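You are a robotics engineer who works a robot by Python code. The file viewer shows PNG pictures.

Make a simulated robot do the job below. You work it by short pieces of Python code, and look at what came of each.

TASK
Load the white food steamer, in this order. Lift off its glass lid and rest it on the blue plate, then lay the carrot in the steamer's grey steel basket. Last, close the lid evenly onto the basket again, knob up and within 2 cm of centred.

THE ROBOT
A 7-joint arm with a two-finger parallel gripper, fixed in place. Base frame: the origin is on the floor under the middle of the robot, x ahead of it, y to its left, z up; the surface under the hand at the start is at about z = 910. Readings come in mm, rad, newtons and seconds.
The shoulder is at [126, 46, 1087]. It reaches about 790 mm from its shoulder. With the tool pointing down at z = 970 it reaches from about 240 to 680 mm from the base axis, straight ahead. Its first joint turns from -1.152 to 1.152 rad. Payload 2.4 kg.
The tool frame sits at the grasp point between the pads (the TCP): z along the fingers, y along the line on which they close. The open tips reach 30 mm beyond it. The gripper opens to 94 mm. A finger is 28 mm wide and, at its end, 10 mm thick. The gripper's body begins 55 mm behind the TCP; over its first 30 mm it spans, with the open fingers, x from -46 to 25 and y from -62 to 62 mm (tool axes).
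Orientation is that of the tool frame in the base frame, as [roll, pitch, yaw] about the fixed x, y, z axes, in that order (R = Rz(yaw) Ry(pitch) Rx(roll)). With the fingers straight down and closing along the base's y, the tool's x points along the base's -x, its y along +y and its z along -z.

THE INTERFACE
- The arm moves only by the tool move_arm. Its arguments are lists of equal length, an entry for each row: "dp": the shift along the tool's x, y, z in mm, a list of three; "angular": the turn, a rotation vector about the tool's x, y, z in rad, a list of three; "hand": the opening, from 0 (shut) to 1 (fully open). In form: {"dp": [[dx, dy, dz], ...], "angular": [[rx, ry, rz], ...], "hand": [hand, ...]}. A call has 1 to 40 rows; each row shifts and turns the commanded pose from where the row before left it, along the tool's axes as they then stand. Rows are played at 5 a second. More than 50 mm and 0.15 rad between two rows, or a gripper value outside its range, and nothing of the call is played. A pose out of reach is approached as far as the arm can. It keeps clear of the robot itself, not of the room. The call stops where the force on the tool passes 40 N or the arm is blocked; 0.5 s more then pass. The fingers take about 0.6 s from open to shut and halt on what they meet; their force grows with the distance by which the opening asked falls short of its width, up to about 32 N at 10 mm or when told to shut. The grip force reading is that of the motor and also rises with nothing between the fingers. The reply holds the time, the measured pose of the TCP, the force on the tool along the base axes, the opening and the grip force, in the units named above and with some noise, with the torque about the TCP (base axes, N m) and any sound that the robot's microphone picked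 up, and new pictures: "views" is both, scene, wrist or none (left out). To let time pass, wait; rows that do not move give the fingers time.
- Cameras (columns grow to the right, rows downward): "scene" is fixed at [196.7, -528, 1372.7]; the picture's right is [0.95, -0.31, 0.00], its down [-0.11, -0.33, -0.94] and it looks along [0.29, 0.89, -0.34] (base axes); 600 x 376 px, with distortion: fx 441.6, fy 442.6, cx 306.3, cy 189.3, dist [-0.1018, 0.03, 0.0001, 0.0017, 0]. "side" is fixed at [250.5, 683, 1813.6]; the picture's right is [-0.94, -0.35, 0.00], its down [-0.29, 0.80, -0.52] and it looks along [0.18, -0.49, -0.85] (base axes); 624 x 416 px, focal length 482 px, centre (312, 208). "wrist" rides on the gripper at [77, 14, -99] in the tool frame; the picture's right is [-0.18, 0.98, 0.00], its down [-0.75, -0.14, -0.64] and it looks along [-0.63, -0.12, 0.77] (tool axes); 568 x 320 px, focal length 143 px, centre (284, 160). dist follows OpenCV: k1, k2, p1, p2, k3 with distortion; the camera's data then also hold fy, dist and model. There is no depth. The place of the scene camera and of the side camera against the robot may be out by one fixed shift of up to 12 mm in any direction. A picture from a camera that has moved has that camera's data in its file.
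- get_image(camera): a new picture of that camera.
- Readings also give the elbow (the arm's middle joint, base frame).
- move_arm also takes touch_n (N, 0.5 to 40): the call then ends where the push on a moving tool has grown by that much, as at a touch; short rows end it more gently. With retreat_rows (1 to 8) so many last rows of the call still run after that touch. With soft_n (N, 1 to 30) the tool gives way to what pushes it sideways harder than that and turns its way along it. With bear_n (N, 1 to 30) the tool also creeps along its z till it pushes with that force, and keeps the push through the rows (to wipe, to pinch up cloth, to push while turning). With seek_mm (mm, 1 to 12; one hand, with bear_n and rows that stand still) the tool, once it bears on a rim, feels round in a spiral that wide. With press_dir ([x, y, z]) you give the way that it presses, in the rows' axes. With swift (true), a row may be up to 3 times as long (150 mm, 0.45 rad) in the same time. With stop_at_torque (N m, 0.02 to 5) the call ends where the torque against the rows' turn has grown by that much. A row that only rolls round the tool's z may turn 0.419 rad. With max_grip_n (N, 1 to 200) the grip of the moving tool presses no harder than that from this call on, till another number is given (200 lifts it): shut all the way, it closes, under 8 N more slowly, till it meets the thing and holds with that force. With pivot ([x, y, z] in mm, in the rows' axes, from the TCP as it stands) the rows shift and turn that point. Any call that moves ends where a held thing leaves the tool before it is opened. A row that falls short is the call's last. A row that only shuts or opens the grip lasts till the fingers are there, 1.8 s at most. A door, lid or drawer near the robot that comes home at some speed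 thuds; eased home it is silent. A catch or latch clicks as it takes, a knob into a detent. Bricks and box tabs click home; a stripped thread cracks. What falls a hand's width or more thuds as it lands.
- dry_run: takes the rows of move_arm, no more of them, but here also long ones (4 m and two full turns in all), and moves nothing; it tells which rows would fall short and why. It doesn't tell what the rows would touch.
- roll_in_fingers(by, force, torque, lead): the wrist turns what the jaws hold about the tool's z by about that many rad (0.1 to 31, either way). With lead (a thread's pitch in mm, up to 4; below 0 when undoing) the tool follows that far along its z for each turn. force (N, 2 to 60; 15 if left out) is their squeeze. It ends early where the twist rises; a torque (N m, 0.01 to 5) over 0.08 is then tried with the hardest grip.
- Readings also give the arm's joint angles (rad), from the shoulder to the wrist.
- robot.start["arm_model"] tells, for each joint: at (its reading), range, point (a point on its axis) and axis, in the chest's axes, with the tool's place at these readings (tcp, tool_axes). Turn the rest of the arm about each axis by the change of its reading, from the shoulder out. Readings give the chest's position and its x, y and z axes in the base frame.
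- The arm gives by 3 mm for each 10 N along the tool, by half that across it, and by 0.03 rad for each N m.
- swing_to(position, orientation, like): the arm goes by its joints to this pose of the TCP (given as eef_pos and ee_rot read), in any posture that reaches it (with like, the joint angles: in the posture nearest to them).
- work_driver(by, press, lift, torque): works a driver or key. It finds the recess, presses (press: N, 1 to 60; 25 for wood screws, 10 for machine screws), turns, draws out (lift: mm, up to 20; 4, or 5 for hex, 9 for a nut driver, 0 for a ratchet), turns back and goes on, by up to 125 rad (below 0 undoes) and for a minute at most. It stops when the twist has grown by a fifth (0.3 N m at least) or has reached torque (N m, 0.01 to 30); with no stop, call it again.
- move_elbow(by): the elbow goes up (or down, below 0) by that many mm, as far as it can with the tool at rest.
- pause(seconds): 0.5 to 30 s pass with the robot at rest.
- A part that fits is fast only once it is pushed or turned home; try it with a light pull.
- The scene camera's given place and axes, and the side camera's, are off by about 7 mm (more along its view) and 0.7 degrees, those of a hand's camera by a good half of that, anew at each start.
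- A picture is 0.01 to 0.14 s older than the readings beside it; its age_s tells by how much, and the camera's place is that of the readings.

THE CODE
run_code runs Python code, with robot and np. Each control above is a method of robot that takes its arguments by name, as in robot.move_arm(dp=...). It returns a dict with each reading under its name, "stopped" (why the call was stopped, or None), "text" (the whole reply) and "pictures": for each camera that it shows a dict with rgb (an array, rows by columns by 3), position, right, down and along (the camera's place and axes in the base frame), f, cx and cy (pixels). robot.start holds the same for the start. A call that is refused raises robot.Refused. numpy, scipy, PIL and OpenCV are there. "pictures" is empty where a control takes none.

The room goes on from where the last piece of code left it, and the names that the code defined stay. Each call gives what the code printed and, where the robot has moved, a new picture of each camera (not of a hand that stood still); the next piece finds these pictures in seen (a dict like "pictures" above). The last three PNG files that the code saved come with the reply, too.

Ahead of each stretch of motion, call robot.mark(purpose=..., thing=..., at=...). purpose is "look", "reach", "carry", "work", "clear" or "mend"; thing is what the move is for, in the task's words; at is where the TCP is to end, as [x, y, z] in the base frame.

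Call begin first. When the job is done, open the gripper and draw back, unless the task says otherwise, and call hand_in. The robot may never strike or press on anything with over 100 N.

Request:
begin()

```text
The code runs in /workdir/runs/start0.
time: 0.0
eef_pos: [236.8, 298.1, 1254.2]
ee_rot: [-3.141, -0.001, -3.141]
force: [-0.4, -0.5, -0.5]
ft_torque: [-0.01, -0.01, 0.01]
grip_width: 93.8
grasp_force: 0.0
joint angles: [-0.354, -0.801, -0.063, 1.583, 0.0, 1.621, 1.155]
elbow: [128.0, 52.7, 1411.8]
chest position: [-0.3, -0.0, 1119.1]
chest axes: [[1.0, -0.0002, 0.0], [0.0002, 1.0, 0.0], [0.0, 0.0, 1.0]]
at 0 s; pictures: scene, wrist, side
```

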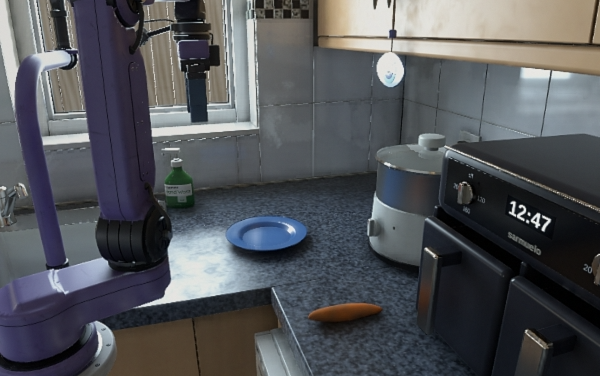

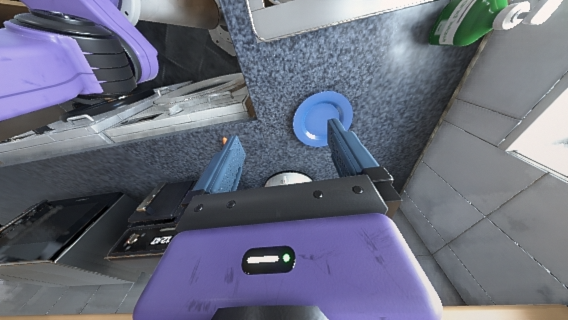

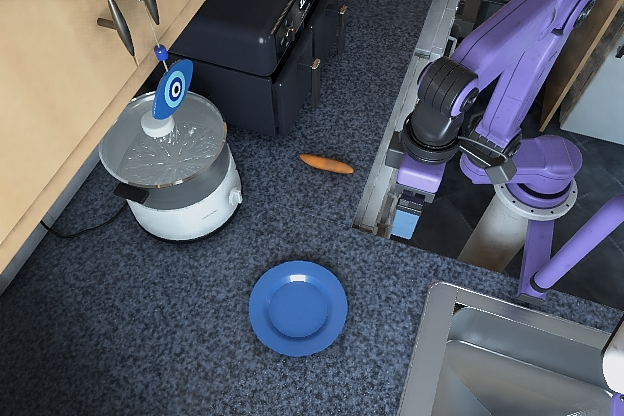

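```python
import numpy as np, cv2
from PIL import Image
print(robot.start.keys())
for k,v in robot.start.items():
    if k not in('pictures',): print(k,v)
for k,p in robot.start['pictures'].items():
    print(k,{a:b for a,b in p.items() if a!='rgb'})
    im=Image.fromarray(p['rgb']); im.resize((im.width*3,im.height*3),Image.LANCZOS).save(f'{k}0.png')
```

```text
dict_keys(['stopped', 'text', 'time', 'eef_pos', 'ee_rot', 'force', 'ft_torque', 'grip_width', 'grasp_force', 'joint angles', 'elbow', 'chest position', 'chest axes', 'pictures', 'arm_model'])
stopped None
text time: 0.0
eef_pos: [236.8, 298.1, 1254.2]
ee_rot: [-3.141, -0.001, -3.141]
force: [-0.4, -0.5, -0.5]
ft_torque: [-0.01, -0.01, 0.01]
grip_width: 93.8
grasp_force: 0.0
joint angles: [-0.354, -0.801, -0.063, 1.583, 0.0, 1.621, 1.155]
elbow: [128.0, 52.7, 1411.8]
chest position: [-0.3, -0.0, 1119.1]
chest axes: [[1.0, -0.0002, 0.0], [0.0002, 1.0, 0.0], [0.0, 0.0, 1.0]]
time 0.0
eef_pos [236.8, 298.1, 1254.2]
ee_rot [-3.141, -0.001, -3.141]
force [-0.4, -0.5, -0.5]
ft_torque [-0.01, -0.01, 0.01]
grip_width 93.8
grasp_force 0.0
joint angles [-0.354, -0.801, -0.063, 1.583, 0.0, 1.621, 1.155]
elbow [128.0, 52.7, 1411.8]
chest position [-0.3, -0.0, 1119.1]
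chest axes [[1.0, -0.0002, 0.0], [0.0002, 1.0, 0.0], [0.0, 0.0, 1.0]]
arm_model {'at': [-0.35378, -0.80198, -0.06231, 1.58319, -0.00017, 1.62071, 1.15576], 'range': [[-1.11701, 1.11701], [-2.25147, 2.25147], [-1.46608, 2.05949], [0.03491, 2.56563], [-2.86234, 2.86234], [-2.00713, 2.00713], [-3.00197, 3.00197]], 'point': [[0.0, 0.0, -113.0], [125.7, 46.4, -33.0], [125.7, 46.4, 0.0], [129.1, 54.0, 292.3], [163.2, 131.4, 323.0], [236.8, 298.5, 332.1], [236.8, 298.5, 269.1]], 'axis': [[0.0, 0.0, -1.0], [0.0, 0.0, -1.0], [-0.9151, 0.4033, 0.0], [-0.9151, 0.4033, 0.0], [0.4028, 0.9139, 0.0498], [-0.9151, 0.4033, -0.0001], [0.0001, -0.0001, -1.0]], 'slides': [False, False, False, False, False, False, False], 'tcp': [236.8, 298.5, 134.1], 'tool_axes': [[-1.0, 0.0001, -0.0001], [0.0001, 1.0, -0.0001], [0.0001, -0.0001, -1.0]]}
scene {'position': array([ 196.7, -528. , 1372.7]), 'right': array([ 0.9502, -0.3118,  0.    ]), 'down': array([-0.1067, -0.3253, -0.9396]), 'along': array([ 0.2929,  0.8927, -0.3424]), 'f': 441.6, 'cx': 306.3, 'cy': 189.3, 'fy': 442.6, 'dist': array([-1.018e-01,  3.000e-02,  1.000e-04,  1.700e-03,  0.000e+00]), 'model': 'radial', 'age_s': 0.038}
wrist {'position': array([ 159.6,  314.2, 1353.9]), 'right': array([ 0.1836,  0.9831, -0.0013]), 'down': array([ 0.7545, -0.14  ,  0.6413]), 'along': array([ 0.6302, -0.1187, -0.7673]), 'f': 143.0, 'cx': 284.0, 'cy': 160.0, 'age_s': 0.048}
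side {'position': array([ 250.5,  683. , 1813.6]), 'right': array([-0.9383, -0.3459,  0.    ]), 'down': array([-0.295 ,  0.8002, -0.5222]), 'along': array([ 0.1806, -0.49  , -0.8528]), 'f': 482.2, 'cx': 312.0, 'cy': 208.0, 'age_s': 0.038}
at 0 s; pictures: scene0.png, wrist0.png, side0.png
```

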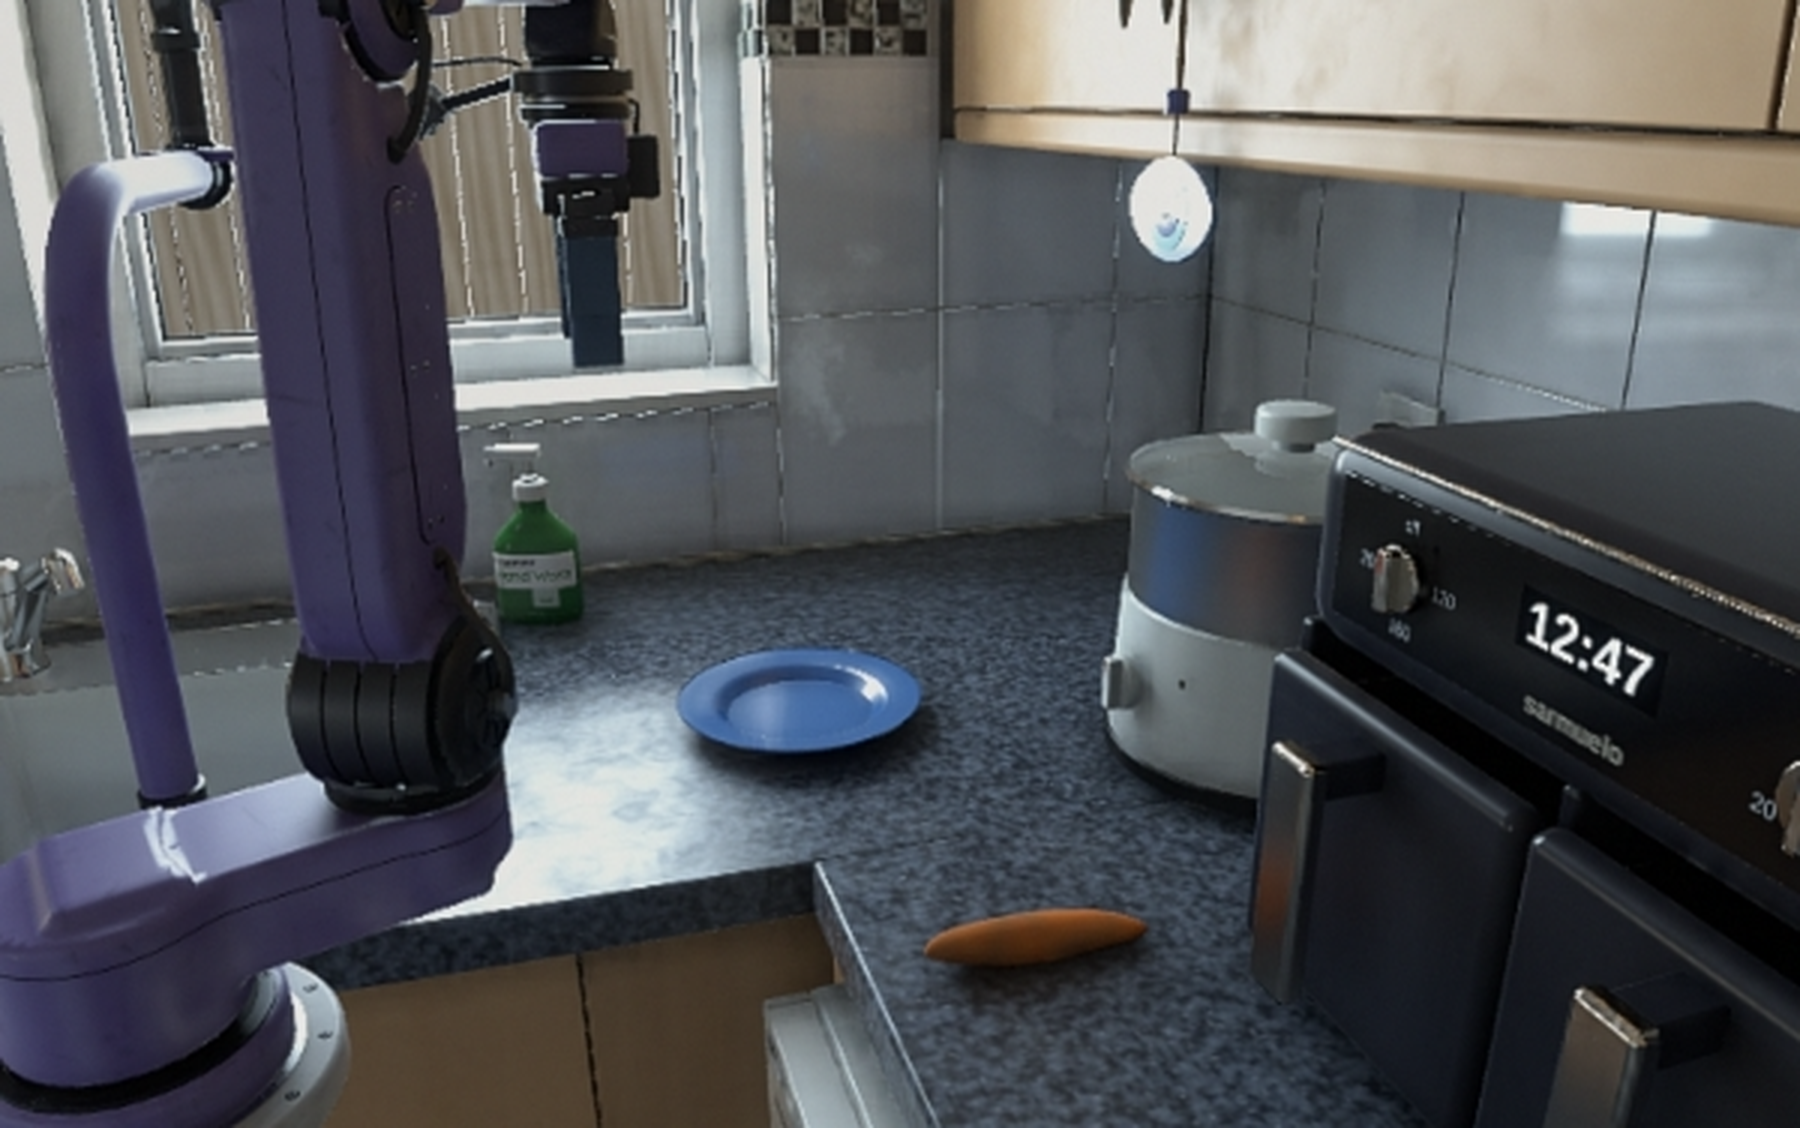

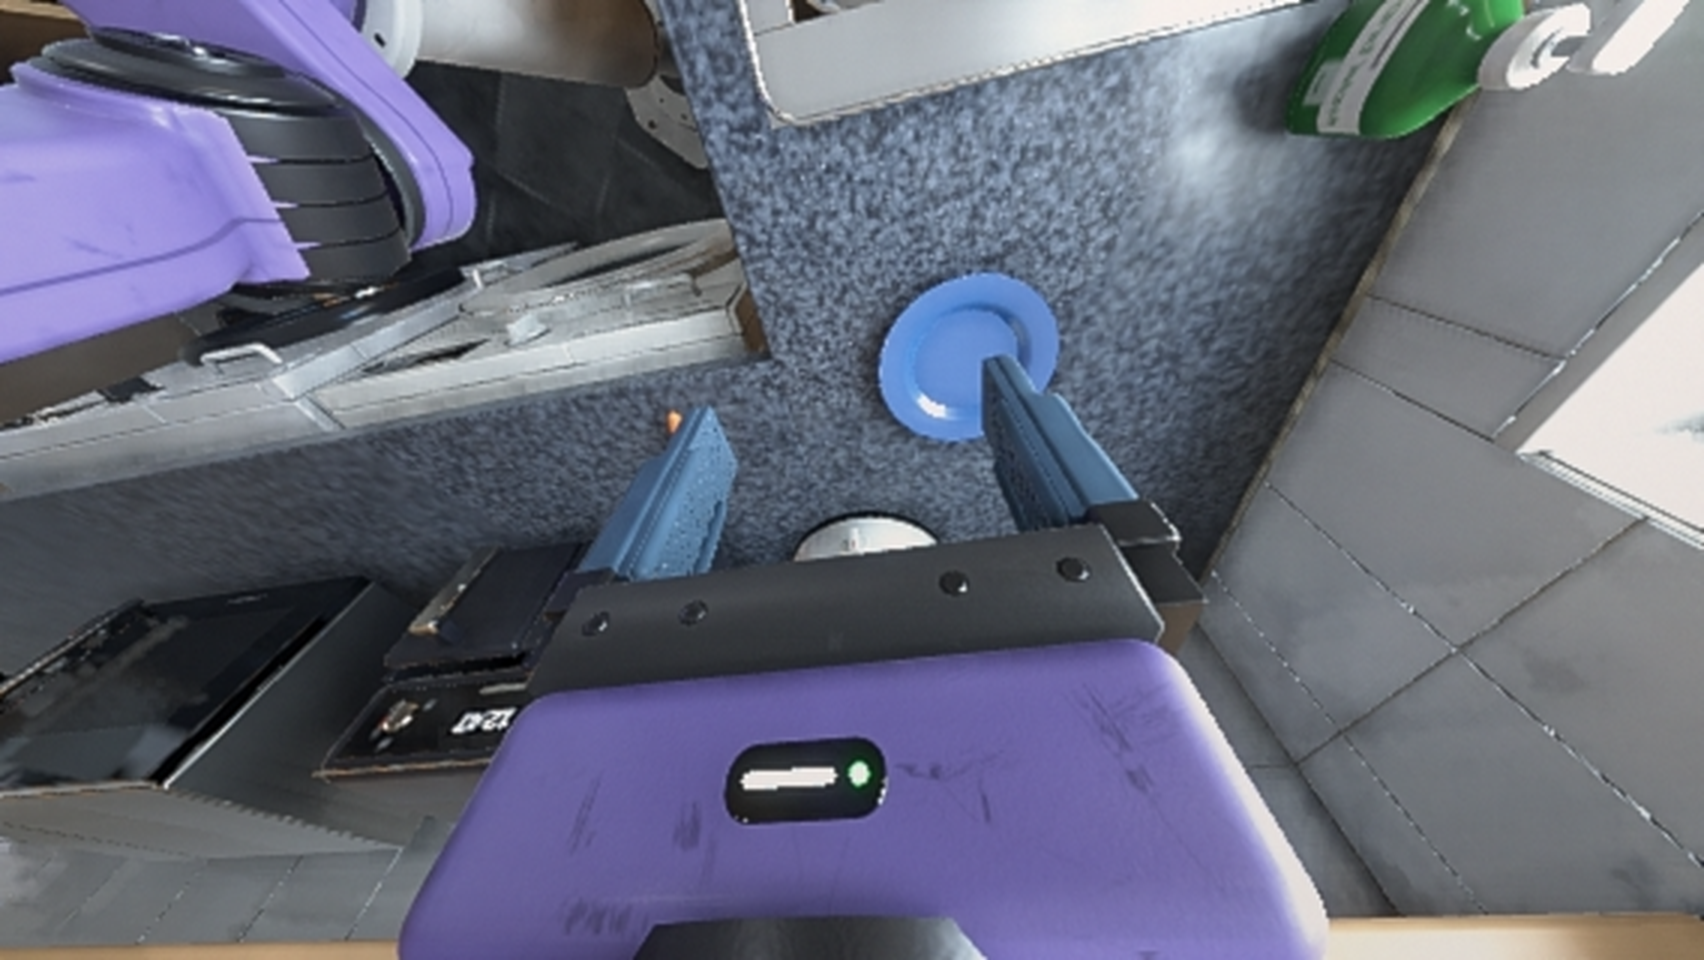

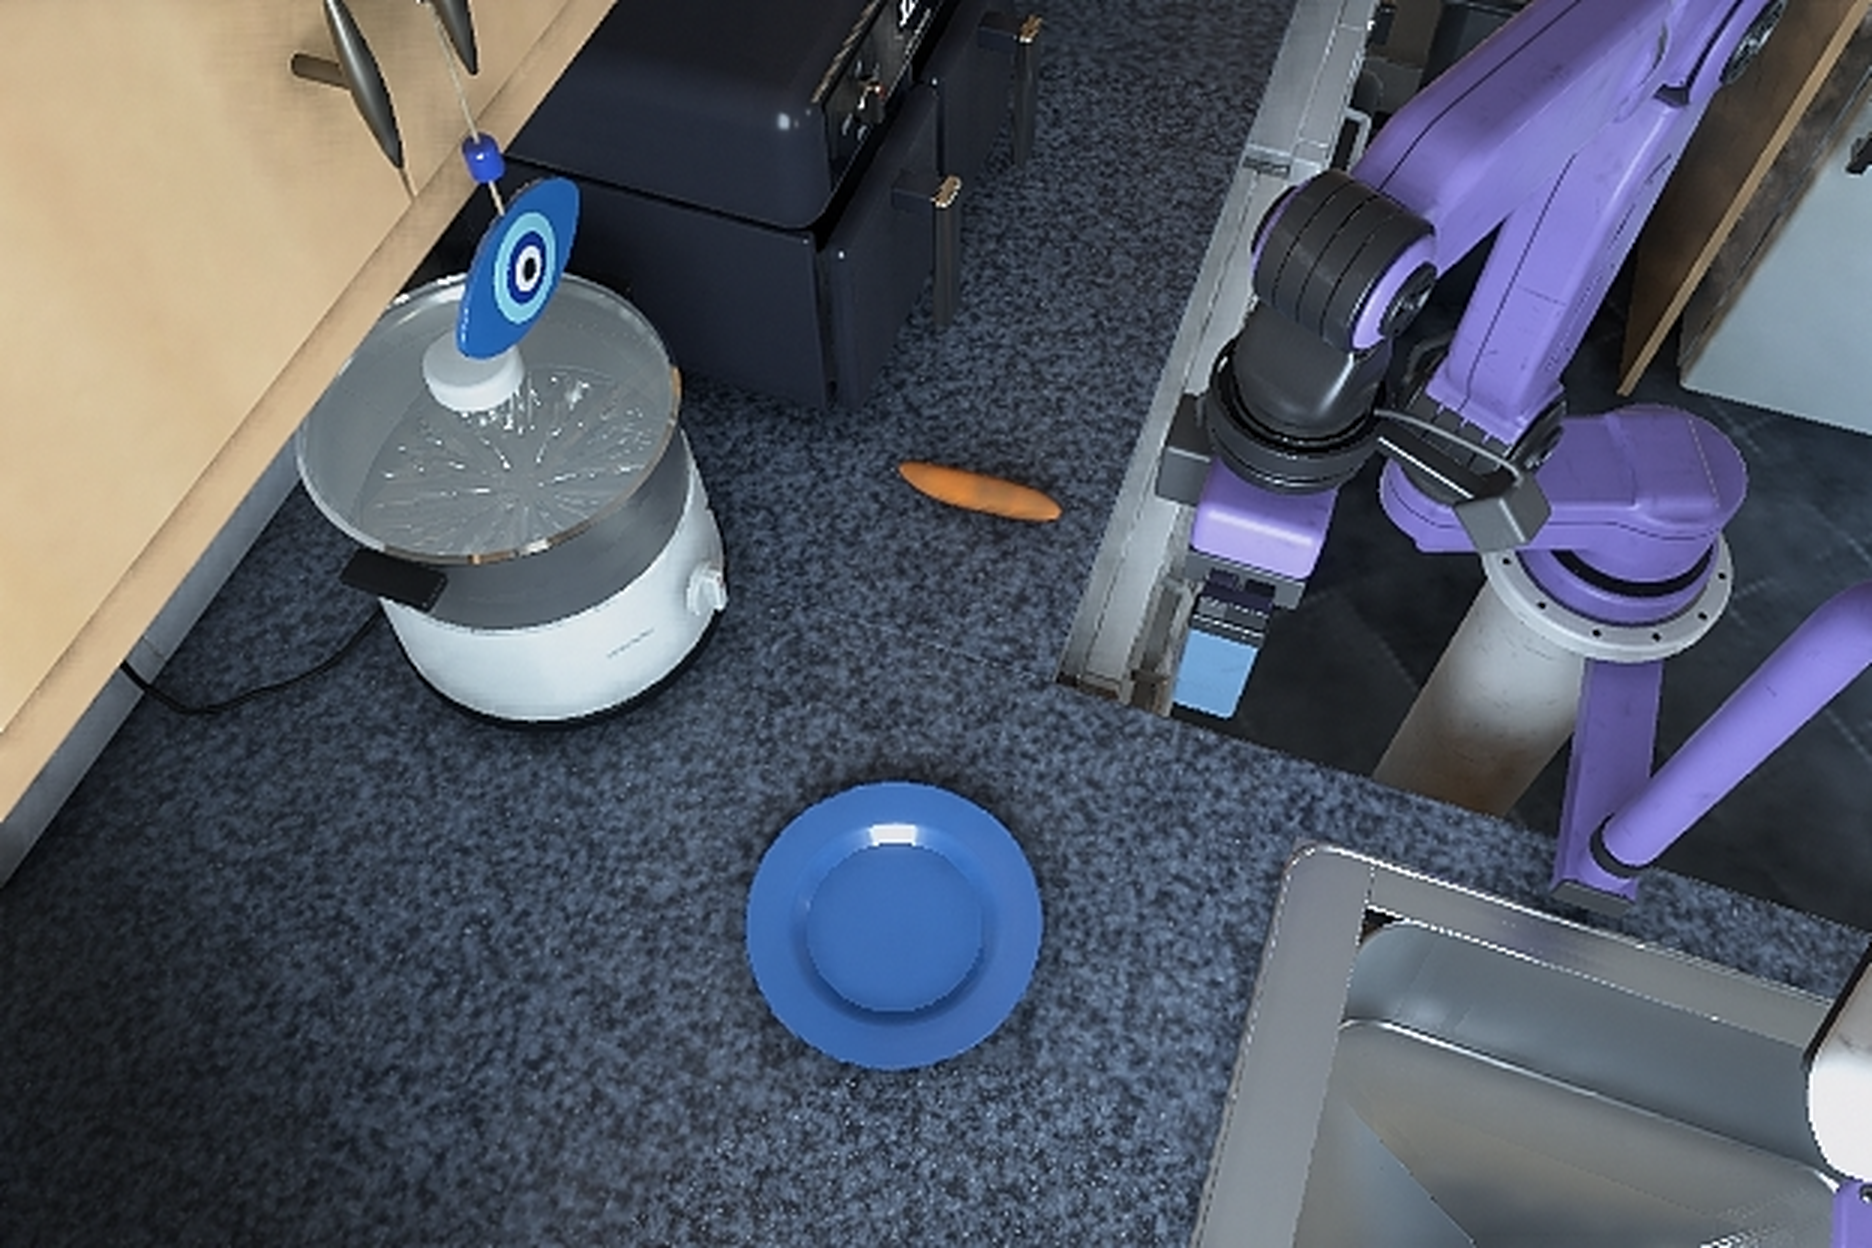

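```python
from scipy.spatial.transform import Rotation as Rot
from scipy.optimize import least_squares
P0=robot.start['pictures']
def Kof(p): return np.array([[p['f'],0,p['cx']],[0,p.get('fy',p['f']),p['cy']],[0,0,1.]])
def Rof(p): return np.array([p['right'],p['down'],p['along']],float)
def ray(p,uv):
    if 'dist' in p:
        x=cv2.undistortPoints(np.array([[uv]],float),Kof(p),np.array(p['dist'],float))[0,0]
    else: x=np.array([(uv[0]-p['cx'])/p['f'],(uv[1]-p['cy'])/p['f']])
    d=Rof(p).T@np.array([x[0],x[1],1]); return np.array(p['position'],float),d/np.linalg.norm(d)
def proj(p,X):
    X=np.atleast_2d(np.array(X,float)); c=(X-p['position'])@Rof(p).T
    uv,_=cv2.projectPoints(c,np.zeros(3),np.zeros(3),Kof(p),np.array(p.get('dist',np.zeros(5)),float)); return uv[:,0]
def onz(p,uv,z):
    o,d=ray(p,uv); return o+d*(z-o[2])/d[2]
def tri(*obs):
    A=np.zeros((3,3));b=np.zeros(3);rs=[]
    for p,uv in obs:
        o,d=ray(p,uv);M=np.eye(3)-np.outer(d,d);A+=M;b+=M@o;rs.append((o,M))
    X=np.linalg.solve(A,b); return X.round(1),[round(float(np.linalg.norm(M@(X-o))),1) for o,M in rs]
sc,sd,wr=P0['scene'],P0['side'],P0['wrist']
t=lambda a,b:(a/3,b/3)
print('knob top',tri((sc,t(1296,409)),(sd,t(472,362))))
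print('plate',tri((sc,t(799,698)),(sd,t(895,924)),(wr,t(968,355))))
print('carrot a',tri((sc,t(924,951)),(sd,t(1062,514))))
print('carrot b',tri((sc,t(1148,928)),(sd,t(899,467))))
print('charm',tri((sc,t(1171,208)),(sd,t(520,268))))
print('bead',tri((sc,t(1178,101)),(sd,t(483,158))))
print('counter corner',tri((sc,t(818,862)),(sd,t(1059,680)),(wr,t(772,358))))
print('dial',tri((sc,t(1110,682)),(sd,t(712,590))))
print('handle top af',tri((sc,t(1297,757)),(sd,t(948,188))))
print('tcp proj',proj(sc,[[236.8,298.1-52,1224.2],[236.8,298.1+52,1224.2]])*3,proj(sd,[[236.8,298.1+57,1224.2]])*3)
def crop(p,box,s,name):
    im=Image.fromarray(p['rgb']).crop(box); im=im.resize((im.width*s,im.height*s),Image.BICUBIC); im.save(name); return im
crop(sc,(355,115,475,275),8,'a.png');crop(sd,(85,75,255,250),7,'b.png')
```

```text
knob top (array([ 713.9,  230.8, 1163.9]), [4.3, 4.3])
plate (array([386.3, 395.3, 917.8]), [14.5, 5.0, 16.1])
carrot a (array([385.7,  48.5, 926.8]), [2.9, 2.9])
carrot b (array([520.1,  41.4, 916.2]), [2.9, 2.9])
charm (array([ 626.6,  261.9, 1297.7]), [3.1, 3.1])
bead (array([ 627.3,  260.9, 1364.9]), [2.9, 2.9])
counter corner (array([348.6, 182.5, 906.8]), [13.2, 8.1, 11.3])
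dial (array([583.5, 230.3, 980.1]), [2.8, 2.8])
handle top af (array([ 522.8,  -80.6, 1090.2]), [0.0, 0.0])
tcp proj [[565.56127241 364.7022935 ]
 [554.60027803 334.76954368]] [[1212.42194712  732.22753741]]
at 0 s; pictures: a.png, b.png
```

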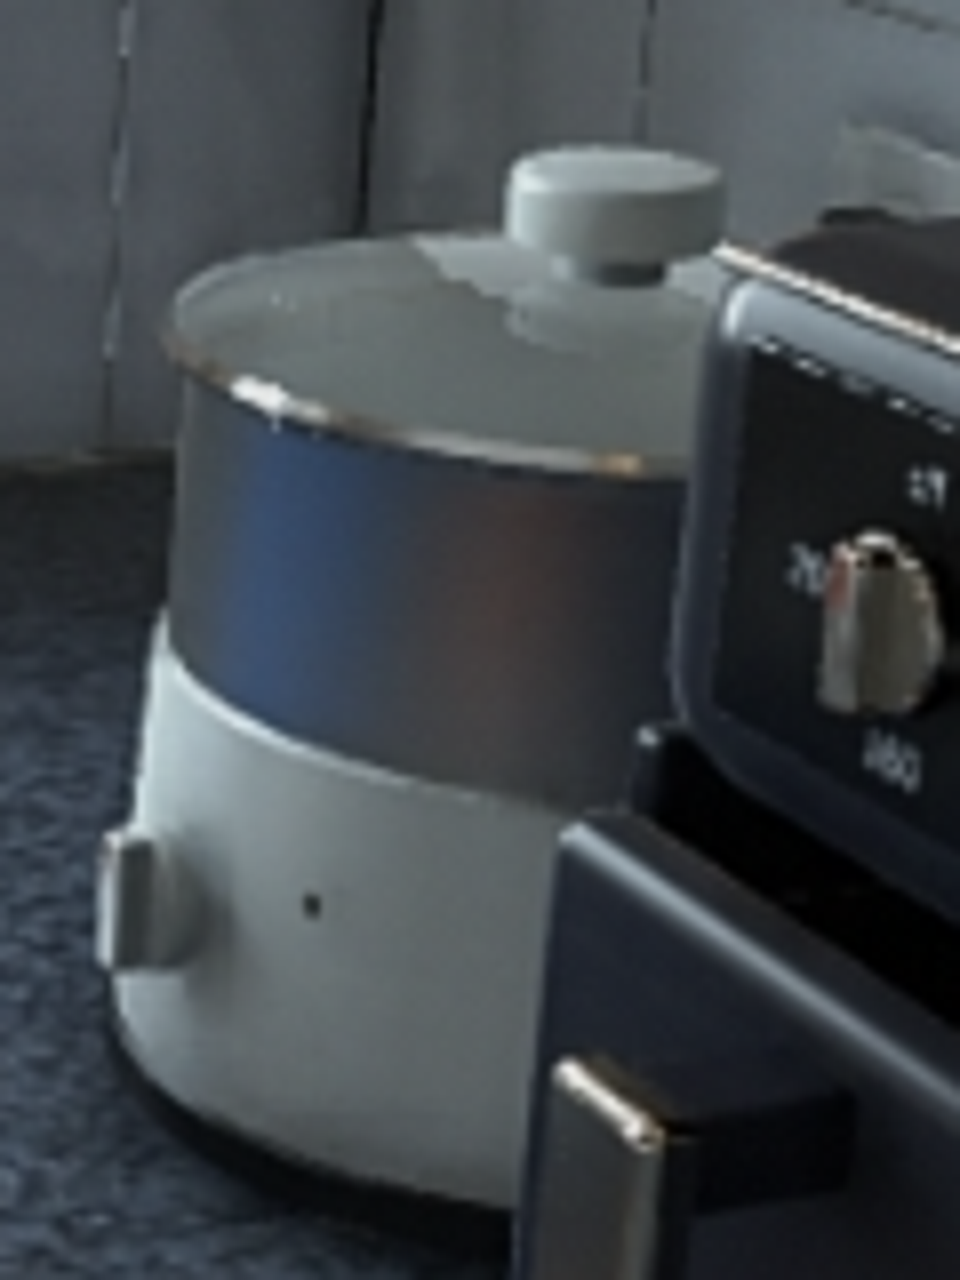

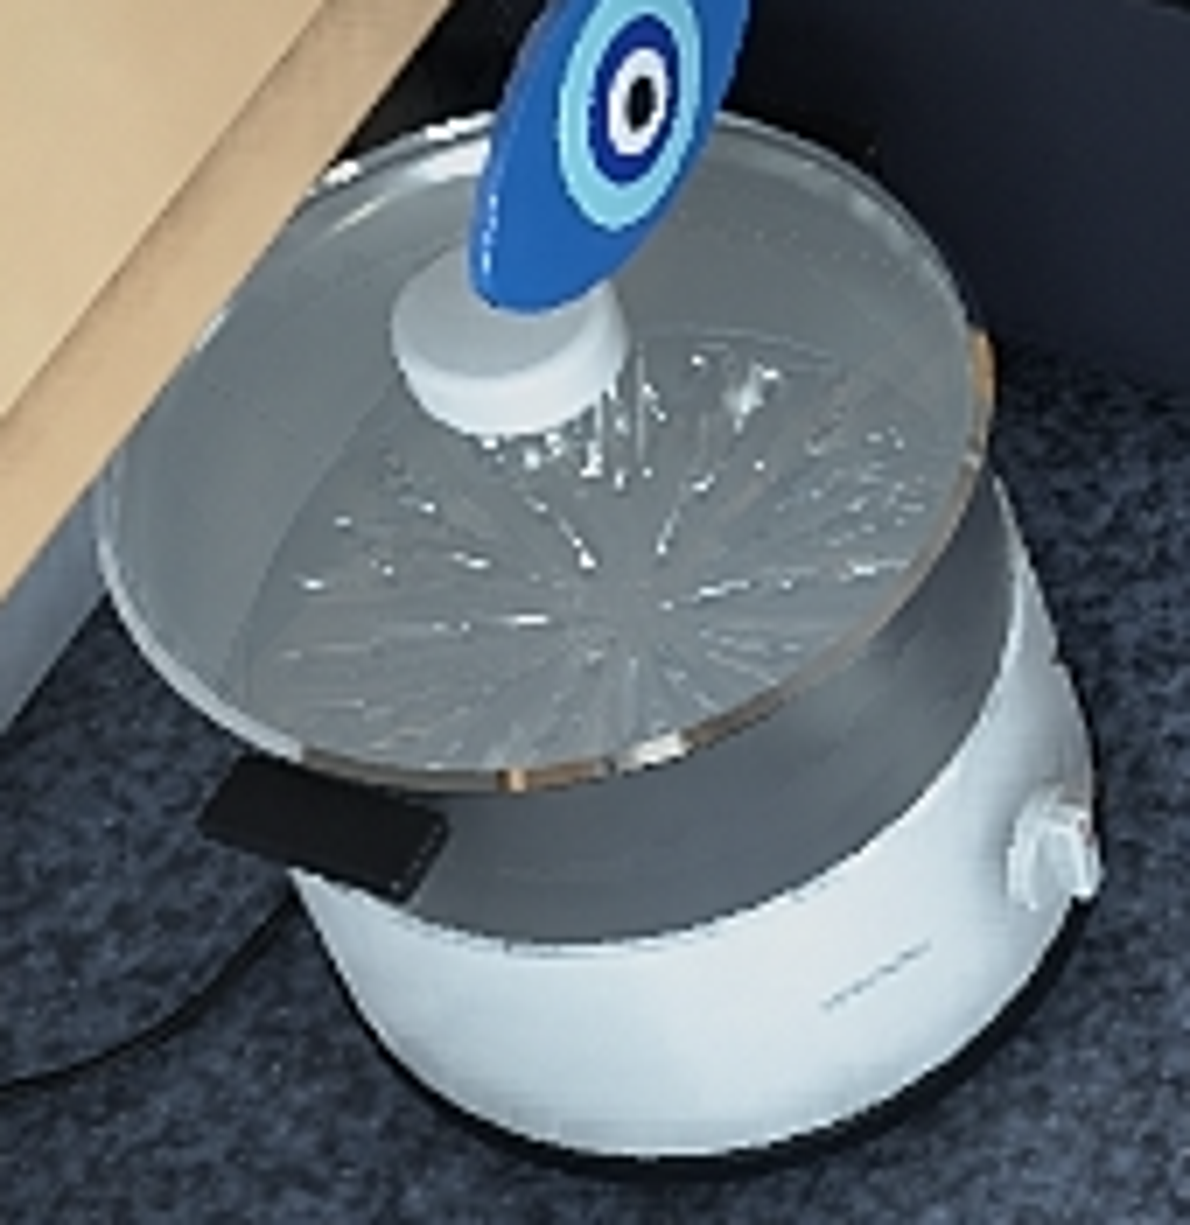

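```python
r=robot.get_image(camera='scene'); print(r.keys(), r['text'][:300])
def grab(cam,n=4):
    ps=[robot.get_image(camera=cam)['pictures'][cam] for i in range(n)]
    p=dict(ps[-1]); p['rgb']=np.mean([q['rgb'] for q in ps],0).round().astype(np.uint8)
    for k in('position','right','down','along'): p[k]=np.mean([q[k] for q in ps],0)
    return p
sc=grab('scene');sd=grab('side');wr=grab('wrist')
from PIL import ImageDraw
def zoom(p,box,s,name=None,pts=None,step=10,gamma=1,lines=None):
    a=(255*(p['rgb']/255.)**gamma).astype(np.uint8)
    im=Image.fromarray(a).crop(box); im=im.resize((im.width*s,im.height*s),Image.BICUBIC); d=ImageDraw.Draw(im)
    for u in range(-(-box[0]//step)*step,box[2],step):
        x=(u-box[0])*s; d.line([x,0,x,8],fill='yellow'); d.text((x+2,8),str(u),fill='yellow')
    for v in range(-(-box[1]//step)*step,box[3],step):
        y=(v-box[1])*s; d.line([0,y,8,y],fill='yellow'); d.text((10,y-4),str(v),fill='yellow')
    if pts is not None:
        for u,v in pts:
            x=(u-box[0])*s;y=(v-box[1])*s; d.ellipse([x-2,y-2,x+2,y+2],fill='red')
    if name: im.save(name)
    return im
zoom(sc,(130,0,250,135),8,'a.png',gamma=.7);zoom(sd,(340,130,500,310),7,'b.png',gamma=.8);zoom(wr,(200,20,380,190),7,'c.png')
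```

```text
dict_keys(['stopped', 'text', 'taken', 'pictures']) taken
at 0 s; pictures: a.png, b.png, c.png
```

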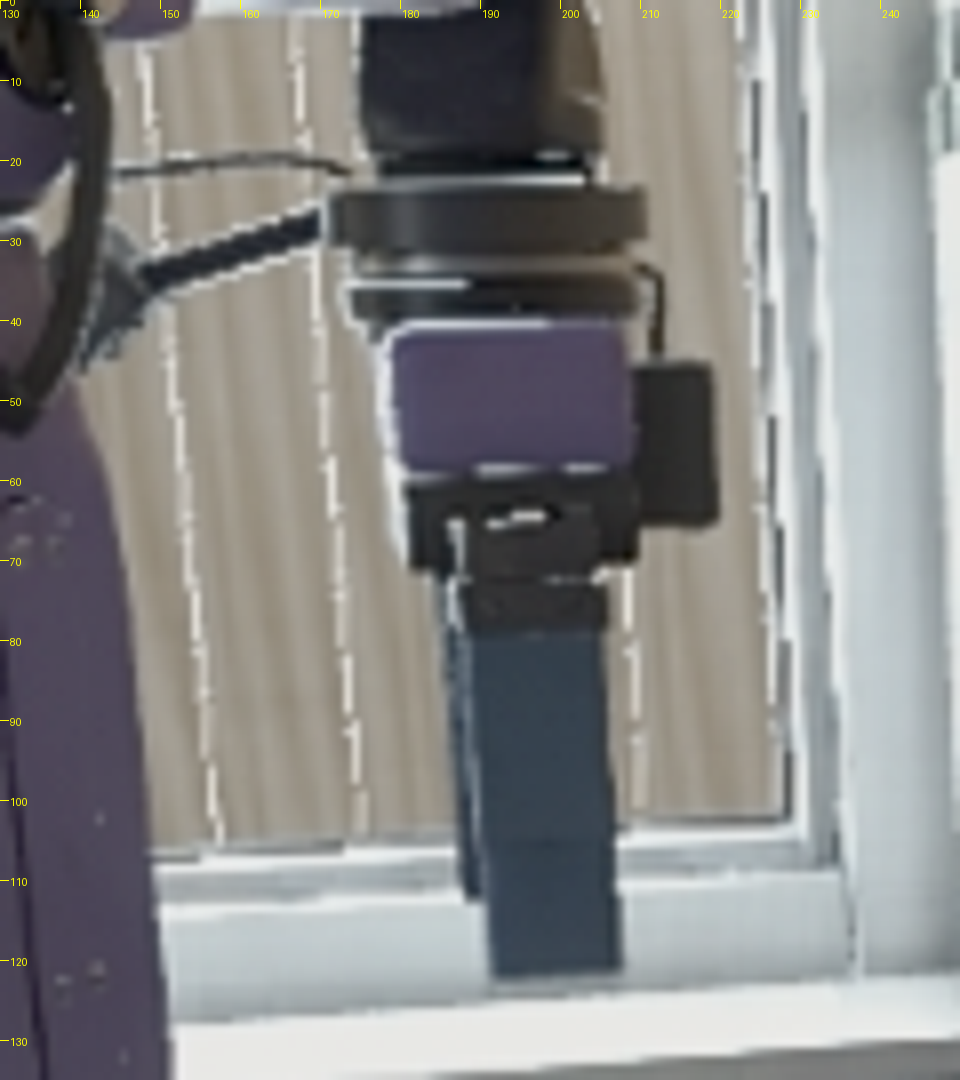

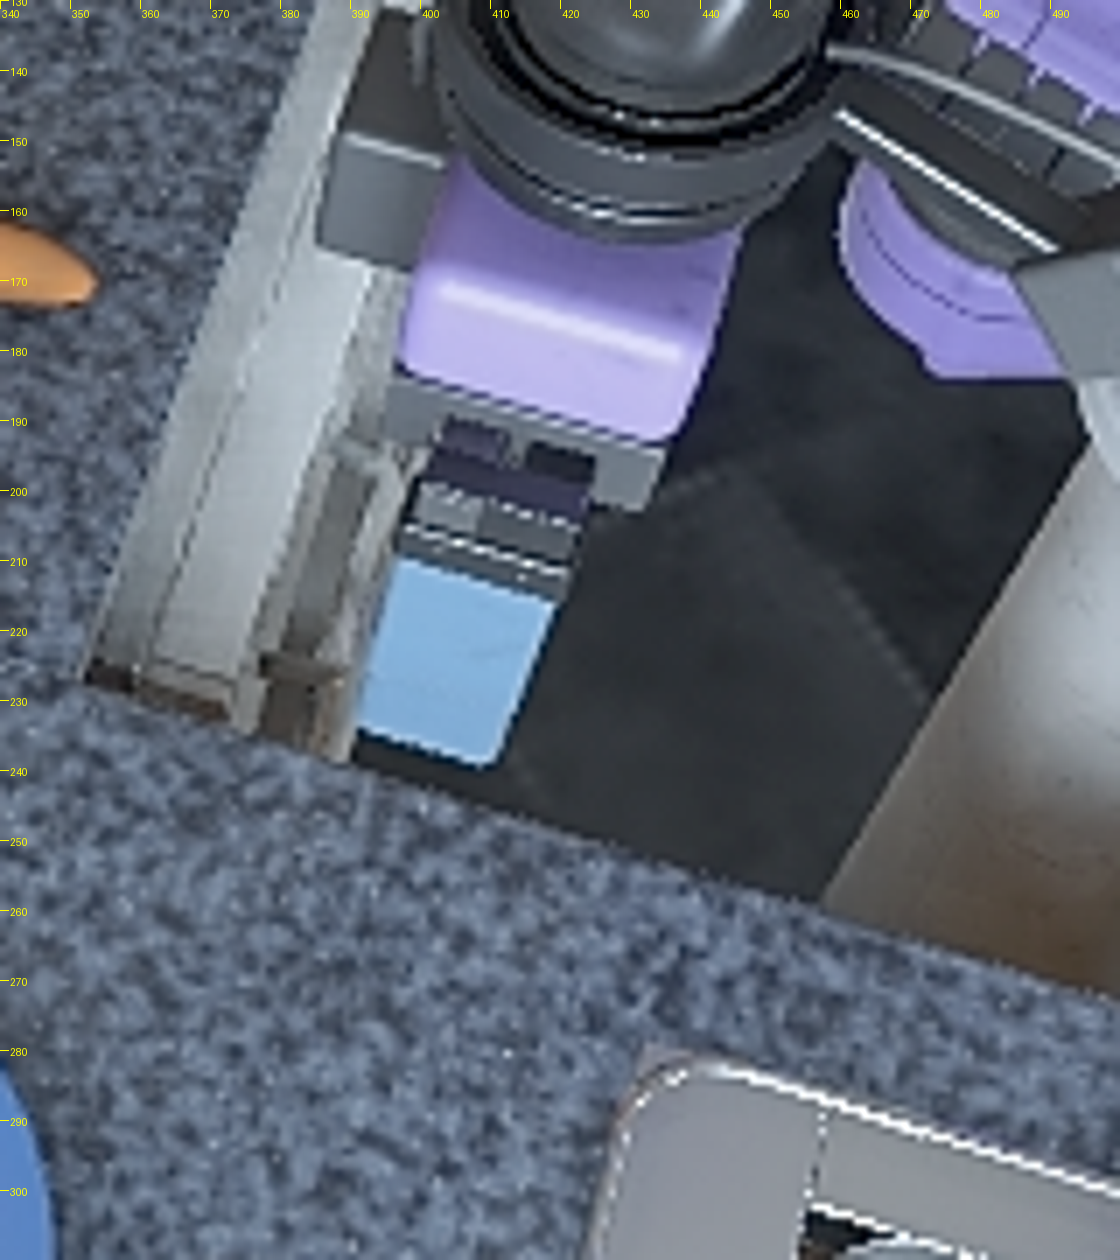

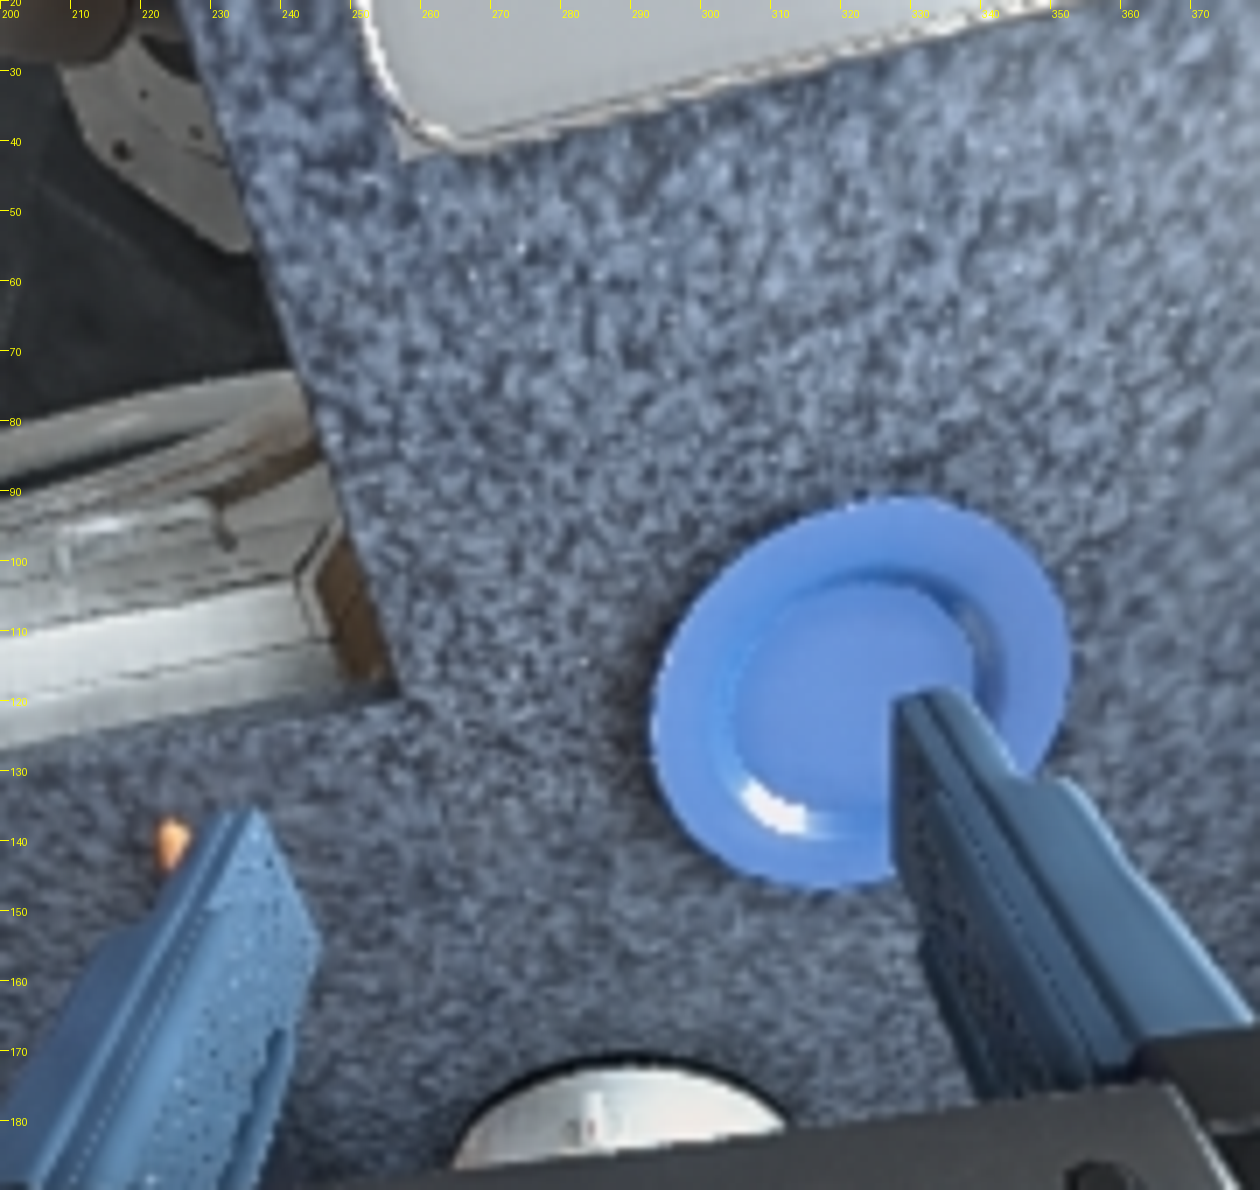

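```python
def pose(r): return np.array(r['eef_pos'],float),Rot.from_euler('xyz',r['ee_rot']).as_matrix()
T0,R0=pose(robot.start)
def tw(v,T=T0,R=R0): return T+np.array(v,float)@R.T
print(proj(wr,tw([[14,47,30],[14,-47,30],[-14,-47,30],[-14,47,30],[14,57,30],[14,-57,30]])))
def corr(p,c,Rt=None):
    q=dict(p); dp=np.array(c[:3]); w=np.array(c[3:6])
    if Rt is not None: dp=Rt@dp; w=Rt@w
    M=Rot.from_rotvec(w).as_matrix(); q['position']=p['position']+dp
    for k in('right','down','along'): q[k]=M@p[k]
    return q
def topview(p,z=910,x0=100,x1=700,y0=-100,y1=700,res=1):
    X,Y=np.meshgrid(np.arange(x0,x1,res),np.arange(y0,y1,res))
    uv=proj(p,np.c_[X.ravel(),Y.ravel(),np.full(X.size,z)]).reshape(*X.shape,2).astype(np.float32)-.5
    return cv2.remap(p['rgb'],uv[...,0],uv[...,1],cv2.INTER_CUBIC)
A,B,C=topview(sd),topview(wr),topview(sc)
Image.fromarray(np.hstack([A,B,C])).save('a.png')
def hp(a):
    g=np.log(a.astype(np.float32).mean(2)+10); return cv2.GaussianBlur(g,(0,0),2)-cv2.GaussianBlur(g,(0,0),8)
a=hp(A)
M={}
for nm,Z in(('wr',B),('sc',C)):
    b=hp(Z);M[nm]=[]
    for x in range(160,650,60):
        for y in range(-40,650,60):
            i,j=y+100,x-100;h=30;s=28
            if i-h-s<0 or j-h-s<0 or i+h+s>800 or j+h+s>600: continue
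            m=cv2.matchTemplate(b[i-h-s:i+h+s,j-h-s:j+h+s],a[i-h:i+h,j-h:j+h],cv2.TM_CCOEFF_NORMED)
            _,mx,_,l=cv2.minMaxLoc(m)
            if mx>.5: M[nm].append((x,y,l[0]-s,l[1]-s,round(mx,2)))
    print(nm,M[nm])
```

```text
[[328.39326371 117.9749039 ]
 [235.01652143 134.0612748 ]
 [244.76145403 155.19753336]
 [328.0884178  142.50167955]
 [339.23828022 116.10659115]
 [225.91087597 135.6299394 ]]
wr [(160, -40, 6, 25, 0.83), (160, 20, 5, 19, 0.75), (160, 200, -5, 13, 0.78), (160, 260, -4, 12, 0.91), (160, 320, -4, 10, 0.94), (160, 380, -4, 9, 0.95), (160, 440, -3, -28, 0.51), (160, 620, -28, -28, 1.0), (220, -40, 5, 10, 0.64), (220, 20, 2, -28, 0.52), (220, 140, -16, 22, 0.72), (220, 200, -6, 13, 0.55), (220, 260, -6, 11, 0.98), (220, 320, -5, 10, 0.97), (220, 380, -5, 9, 0.97), (220, 440, -5, 8, 0.97), (220, 620, -28, -28, 1.0), (280, 200, -6, 12, 0.5), (280, 260, -7, 10, 0.96), (280, 320, -6, 10, 0.73), (280, 380, -3, 9, 0.63), (280, 440, -6, 7, 0.97), (280, 500, -5, 6, 0.96), (340, 20, -8, 14, 0.5), (340, 80, -20, -15, 0.6), (340, 200, -7, 11, 0.86), (340, 260, -7, 10, 0.92), (340, 320, -2, 16, 0.91), (340, 380, -5, 14, 0.93), (340, 440, -6, 10, 0.84), (340, 500, -7, 6, 0.68), (400, -40, -10, 15, 0.9), (400, 20, -9, 15, 0.64), (400, 140, -9, 12, 0.92), (400, 200, -9, 11, 0.91), (400, 260, -8, 12, 0.78), (400, 320, 5, 18, 0.8), (400, 380, -22, -3, 0.79), (400, 560, -7, 4, 0.71), (460, -40, -11, 15, 0.56), (460, 140, -10, 11, 0.9), (460, 200, -10, 10, 0.88), (460, 260, -10, 9, 0.91), (460, 320, -9, 9, 0.8), (460, 560, -8, 3, 0.88), (520, 140, -11, 11, 0.88), (520, 200, -11, 10, 0.88), (520, 260, -11, 9, 0.87), (520, 320, -10, 8, 0.86), (520, 380, -9, 7, 0.59), (520, 560, -9, 3, 0.54), (580, 80, -13, 12, 0.76), (580, 140, -12, 11, 0.68), (580, 200, -2, 11,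 0.55), (580, 260, -4, 15, 0.85), (580, 320, -11, 7, 0.8), (580, 380, -11, 6, 0.85), (580, 620, -10, 2, 0.53), (640, 80, -15, 11, 0.55), (640, 140, -11, 28, 0.7), (640, 260, -3, 15, 0.91), (640, 320, -2, 16, 0.91), (640, 380, -12, 6, 0.85)]
sc [(160, 20, 17, 20, 0.63), (160, 200, -8, 5, 0.59), (160, 620, -28, -28, 1.0), (220, 20, 14, 2, 0.62), (220, 200, 10, 4, 0.73), (220, 440, 14, -2, 0.62), (220, 620, -28, -28, 1.0), (280, -40, -12, 15, 0.67), (280, 500, 15, -5, 0.74), (340, 200, 10, 1, 0.71), (340, 260, 10, 0, 0.82), (340, 380, 16, 21, 0.81), (400, -40, 5, 5, 0.75), (400, 140, 8, 1, 0.93), (400, 200, 9, 0, 0.81), (400, 260, 10, -1, 0.71), (400, 440, 14, 10, 0.58), (400, 560, 14, -8, 0.6), (460, -40, 5, 3, 0.96), (460, 20, 23, 18, 0.61), (460, 140, 8, 0, 0.95), (460, 200, 9, -1, 0.9), (460, 260, 10, -2, 0.92), (460, 320, 7, 28, 0.53), (460, 560, 14, -10, 0.81), (520, -40, 5, 2, 0.98), (520, 80, 7, 0, 0.68), (520, 140, 8, -1, 0.94), (520, 200, 9, -2, 0.91), (520, 260, 9, -3, 0.91), (520, 320, 10, -5, 0.88), (520, 380, 11, -6, 0.84), (520, 440, 12, -8, 0.78), (520, 500, 13, -9, 0.85), (520, 560, 13, -11, 0.76), (580, 80, 7, -1, 0.67), (580, 140, 7, -2, 0.88), (580, 260, 14, 25, 0.85), (580, 320, 9, -6, 0.74), (580, 380, 11, -7, 0.89), (580, 440, 12, -8, 0.83), (580, 500, 12, -11, 0.84), (580, 560, 13, -12, 0.81), (580, 620, 14, -13, 0.7), (640, 260, 11, 22, 0.87), (640, 500, 12, -11, 0.83), (640, 560, 13, -13, 0.84), (640, 620, 13, -15, 0.67)]
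at 0 s; pictures: a.png
```

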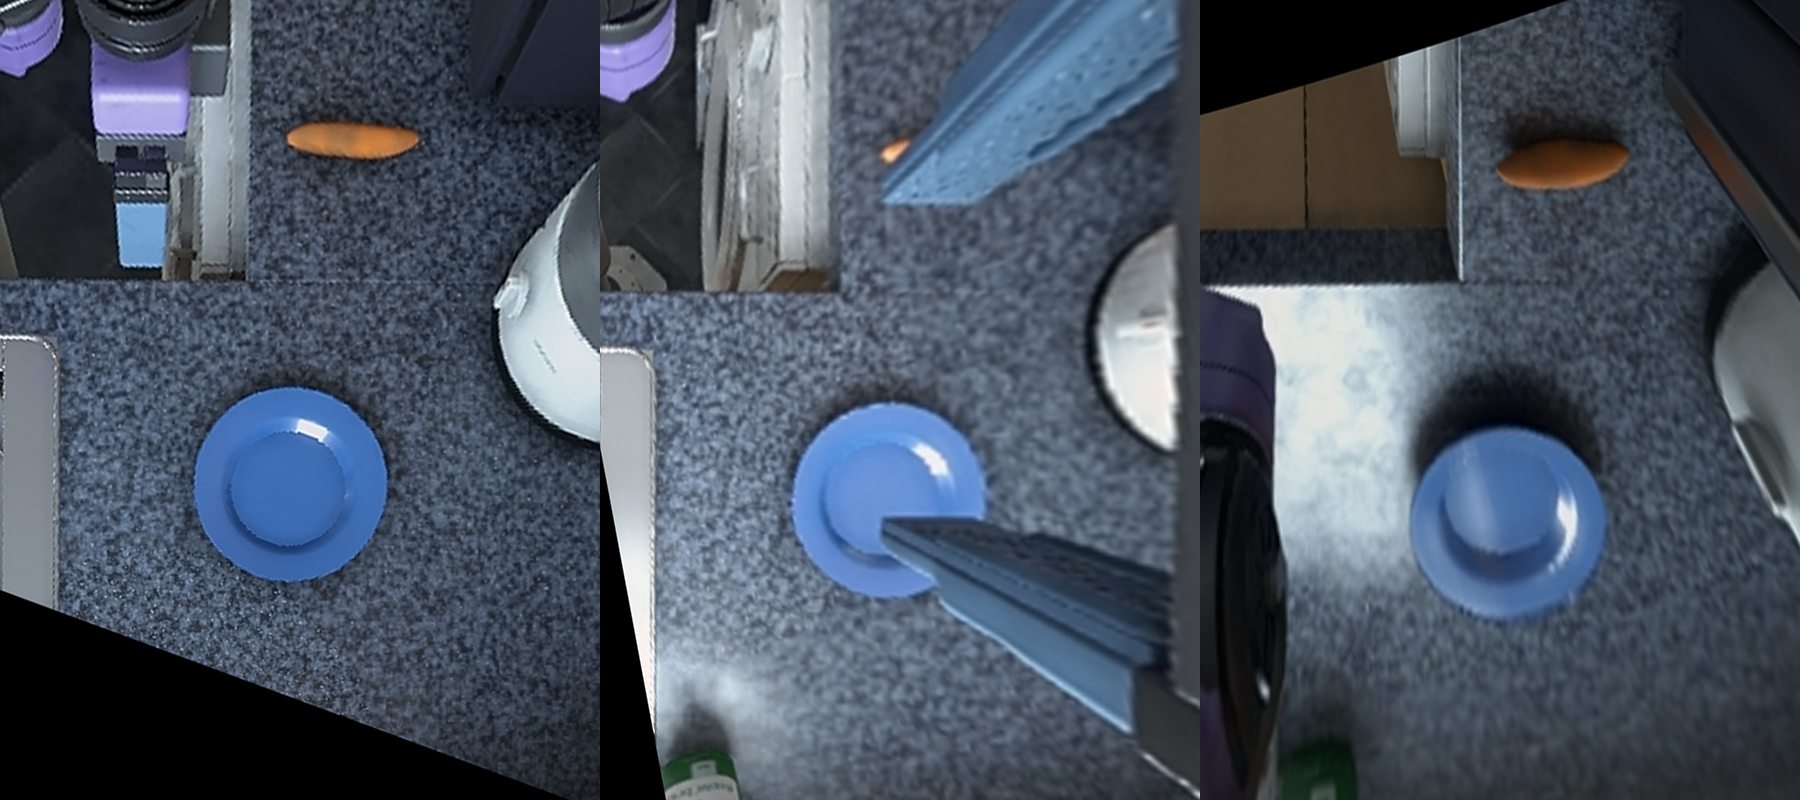

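```python
def ok(x,y): 
    if np.hypot(x-390,y-385)<135: return False
    if x<380 and y<210: return False
    if y<90 and y>-20: return False
    if x>560 and y<350: return False
    return True
mw=[(proj(sd,[x,y,910])[0],proj(wr,[x+a,y+b,910])[0]) for x,y,a,b,q in M['wr'] if ok(x,y) and .7<q<.999 and abs(a)<16 and abs(b)<17]
ms=[(proj(sd,[x,y,910])[0],proj(sc,[x+a,y+b,910])[0]) for x,y,a,b,q in M['sc'] if ok(x,y) and .7<q<.999 and abs(a)<16 and abs(b)<17]
print(len(mw),len(ms))
known={'sc':[(tw([14,-57,30]),(191.5,122.2)),(tw([-14,-57,30]),(207.8,121.6)),(tw([14,47,30]),(188,112.7))],
       'sd':[(tw([14,57,30]),(410.3,240)),(tw([-14,57,30]),(390.3,233.8))],
       'wr':[(tw([14,47,30]),(327.4,119.2)),(tw([14,-47,30]),(236.3,135.2)),(tw([-14,-47,30]),(245.8,154.5))]}
pairs=[((355+617/8,115+170/8),(85+502/7,75+310/7)),(t(1178,101),t(483,158)),(t(1297,757),t(948,188))]
def cams(x): return corr(sc,x[0:6]),corr(sd,x[6:12]),corr(wr,x[12:18],R0)
def res(x):
    a,b,c=cams(x);z=x[18];r=[]
    for u,v in mw: r+=list((proj(c,onz(b,u,z))[0]-v)/.4)
    for u,v in ms: r+=list((proj(a,onz(b,u,z))[0]-v)/.4)
    for p,k in((a,'sc'),(b,'sd'),(c,'wr')):
        for X,uv in known[k]: r+=list((proj(p,X)[0]-uv)/.7)
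    for u,v in pairs:
        o1,d1=ray(a,u);o2,d2=ray(b,v);n=np.cross(d1,d2);r.append((o1-o2)@n/np.linalg.norm(n)/2)
    r+=list(x[0:3]/9)+list(x[3:6]/.01)+list(x[6:9]/9)+list(x[9:12]/.01)+list(x[12:15]/3)+list(x[15:18]/.006)+[(z-910)/4]
    return np.array(r)
x0=np.zeros(19);x0[18]=910
S=least_squares(res,x0,x_scale=[1,1,1,.001,.001,.001]*3+[1],loss='soft_l1');X=S.x
np.set_printoptions(suppress=True,precision=3,linewidth=150)
print(X,np.sqrt(np.mean(S.fun**2)),S.fun[-40:])
csc,csd,cwr=cams(X)
for n,u,v in [('knob',*pairs[0]),('bead',*pairs[1]),('afh',*pairs[2]),('ca',t(924,951),t(1062,514)),('cb',t(1148,928),t(899,467)),('charm',t(1171,208),t(520,268)),('plate',t(799,698),t(895,924))]:
    print(n,tri((csc,u),(csd,v)))
```

```text
23 23
[ -8.256   6.58   -5.923   0.007   0.      0.013  -8.286   0.974  -4.797   0.007  -0.004  -0.005   2.874   0.059  -3.175  -0.001  -0.002  -0.001
 910.149] 0.38800621960295567 [-0.119 -0.115 -0.296  0.329  0.082 -0.375 -0.046 -0.163  0.076 -0.243  0.139 -0.134 -0.171 -0.184  0.374 -0.802  0.151  0.952 -0.266 -0.991  0.91
 -0.917  0.731 -0.658  0.691  0.019  1.252 -0.921  0.108 -0.533  0.707 -0.359 -0.526  0.958  0.02  -1.058 -0.202 -0.382 -0.088  0.037]
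knob (array([ 697. ,  240.9, 1166.9]), [0.3, 0.3])
bead (array([ 610. ,  271.8, 1365.8]), [1.0, 1.0])
afh (array([ 509.6,  -68.1, 1087.8]), [0.9, 0.9])
ca (array([373.3,  60.9, 925. ]), [0.1, 0.1])
cb (array([506.7,  54.1, 915.7]), [0.2, 0.2])
charm (array([ 609.6,  272.9, 1299. ]), [0.7, 0.7])
plate (array([378.6, 400.9, 924.8]), [0.6, 0.6])
at 0 s; pictures: none, as the robot has not moved
```

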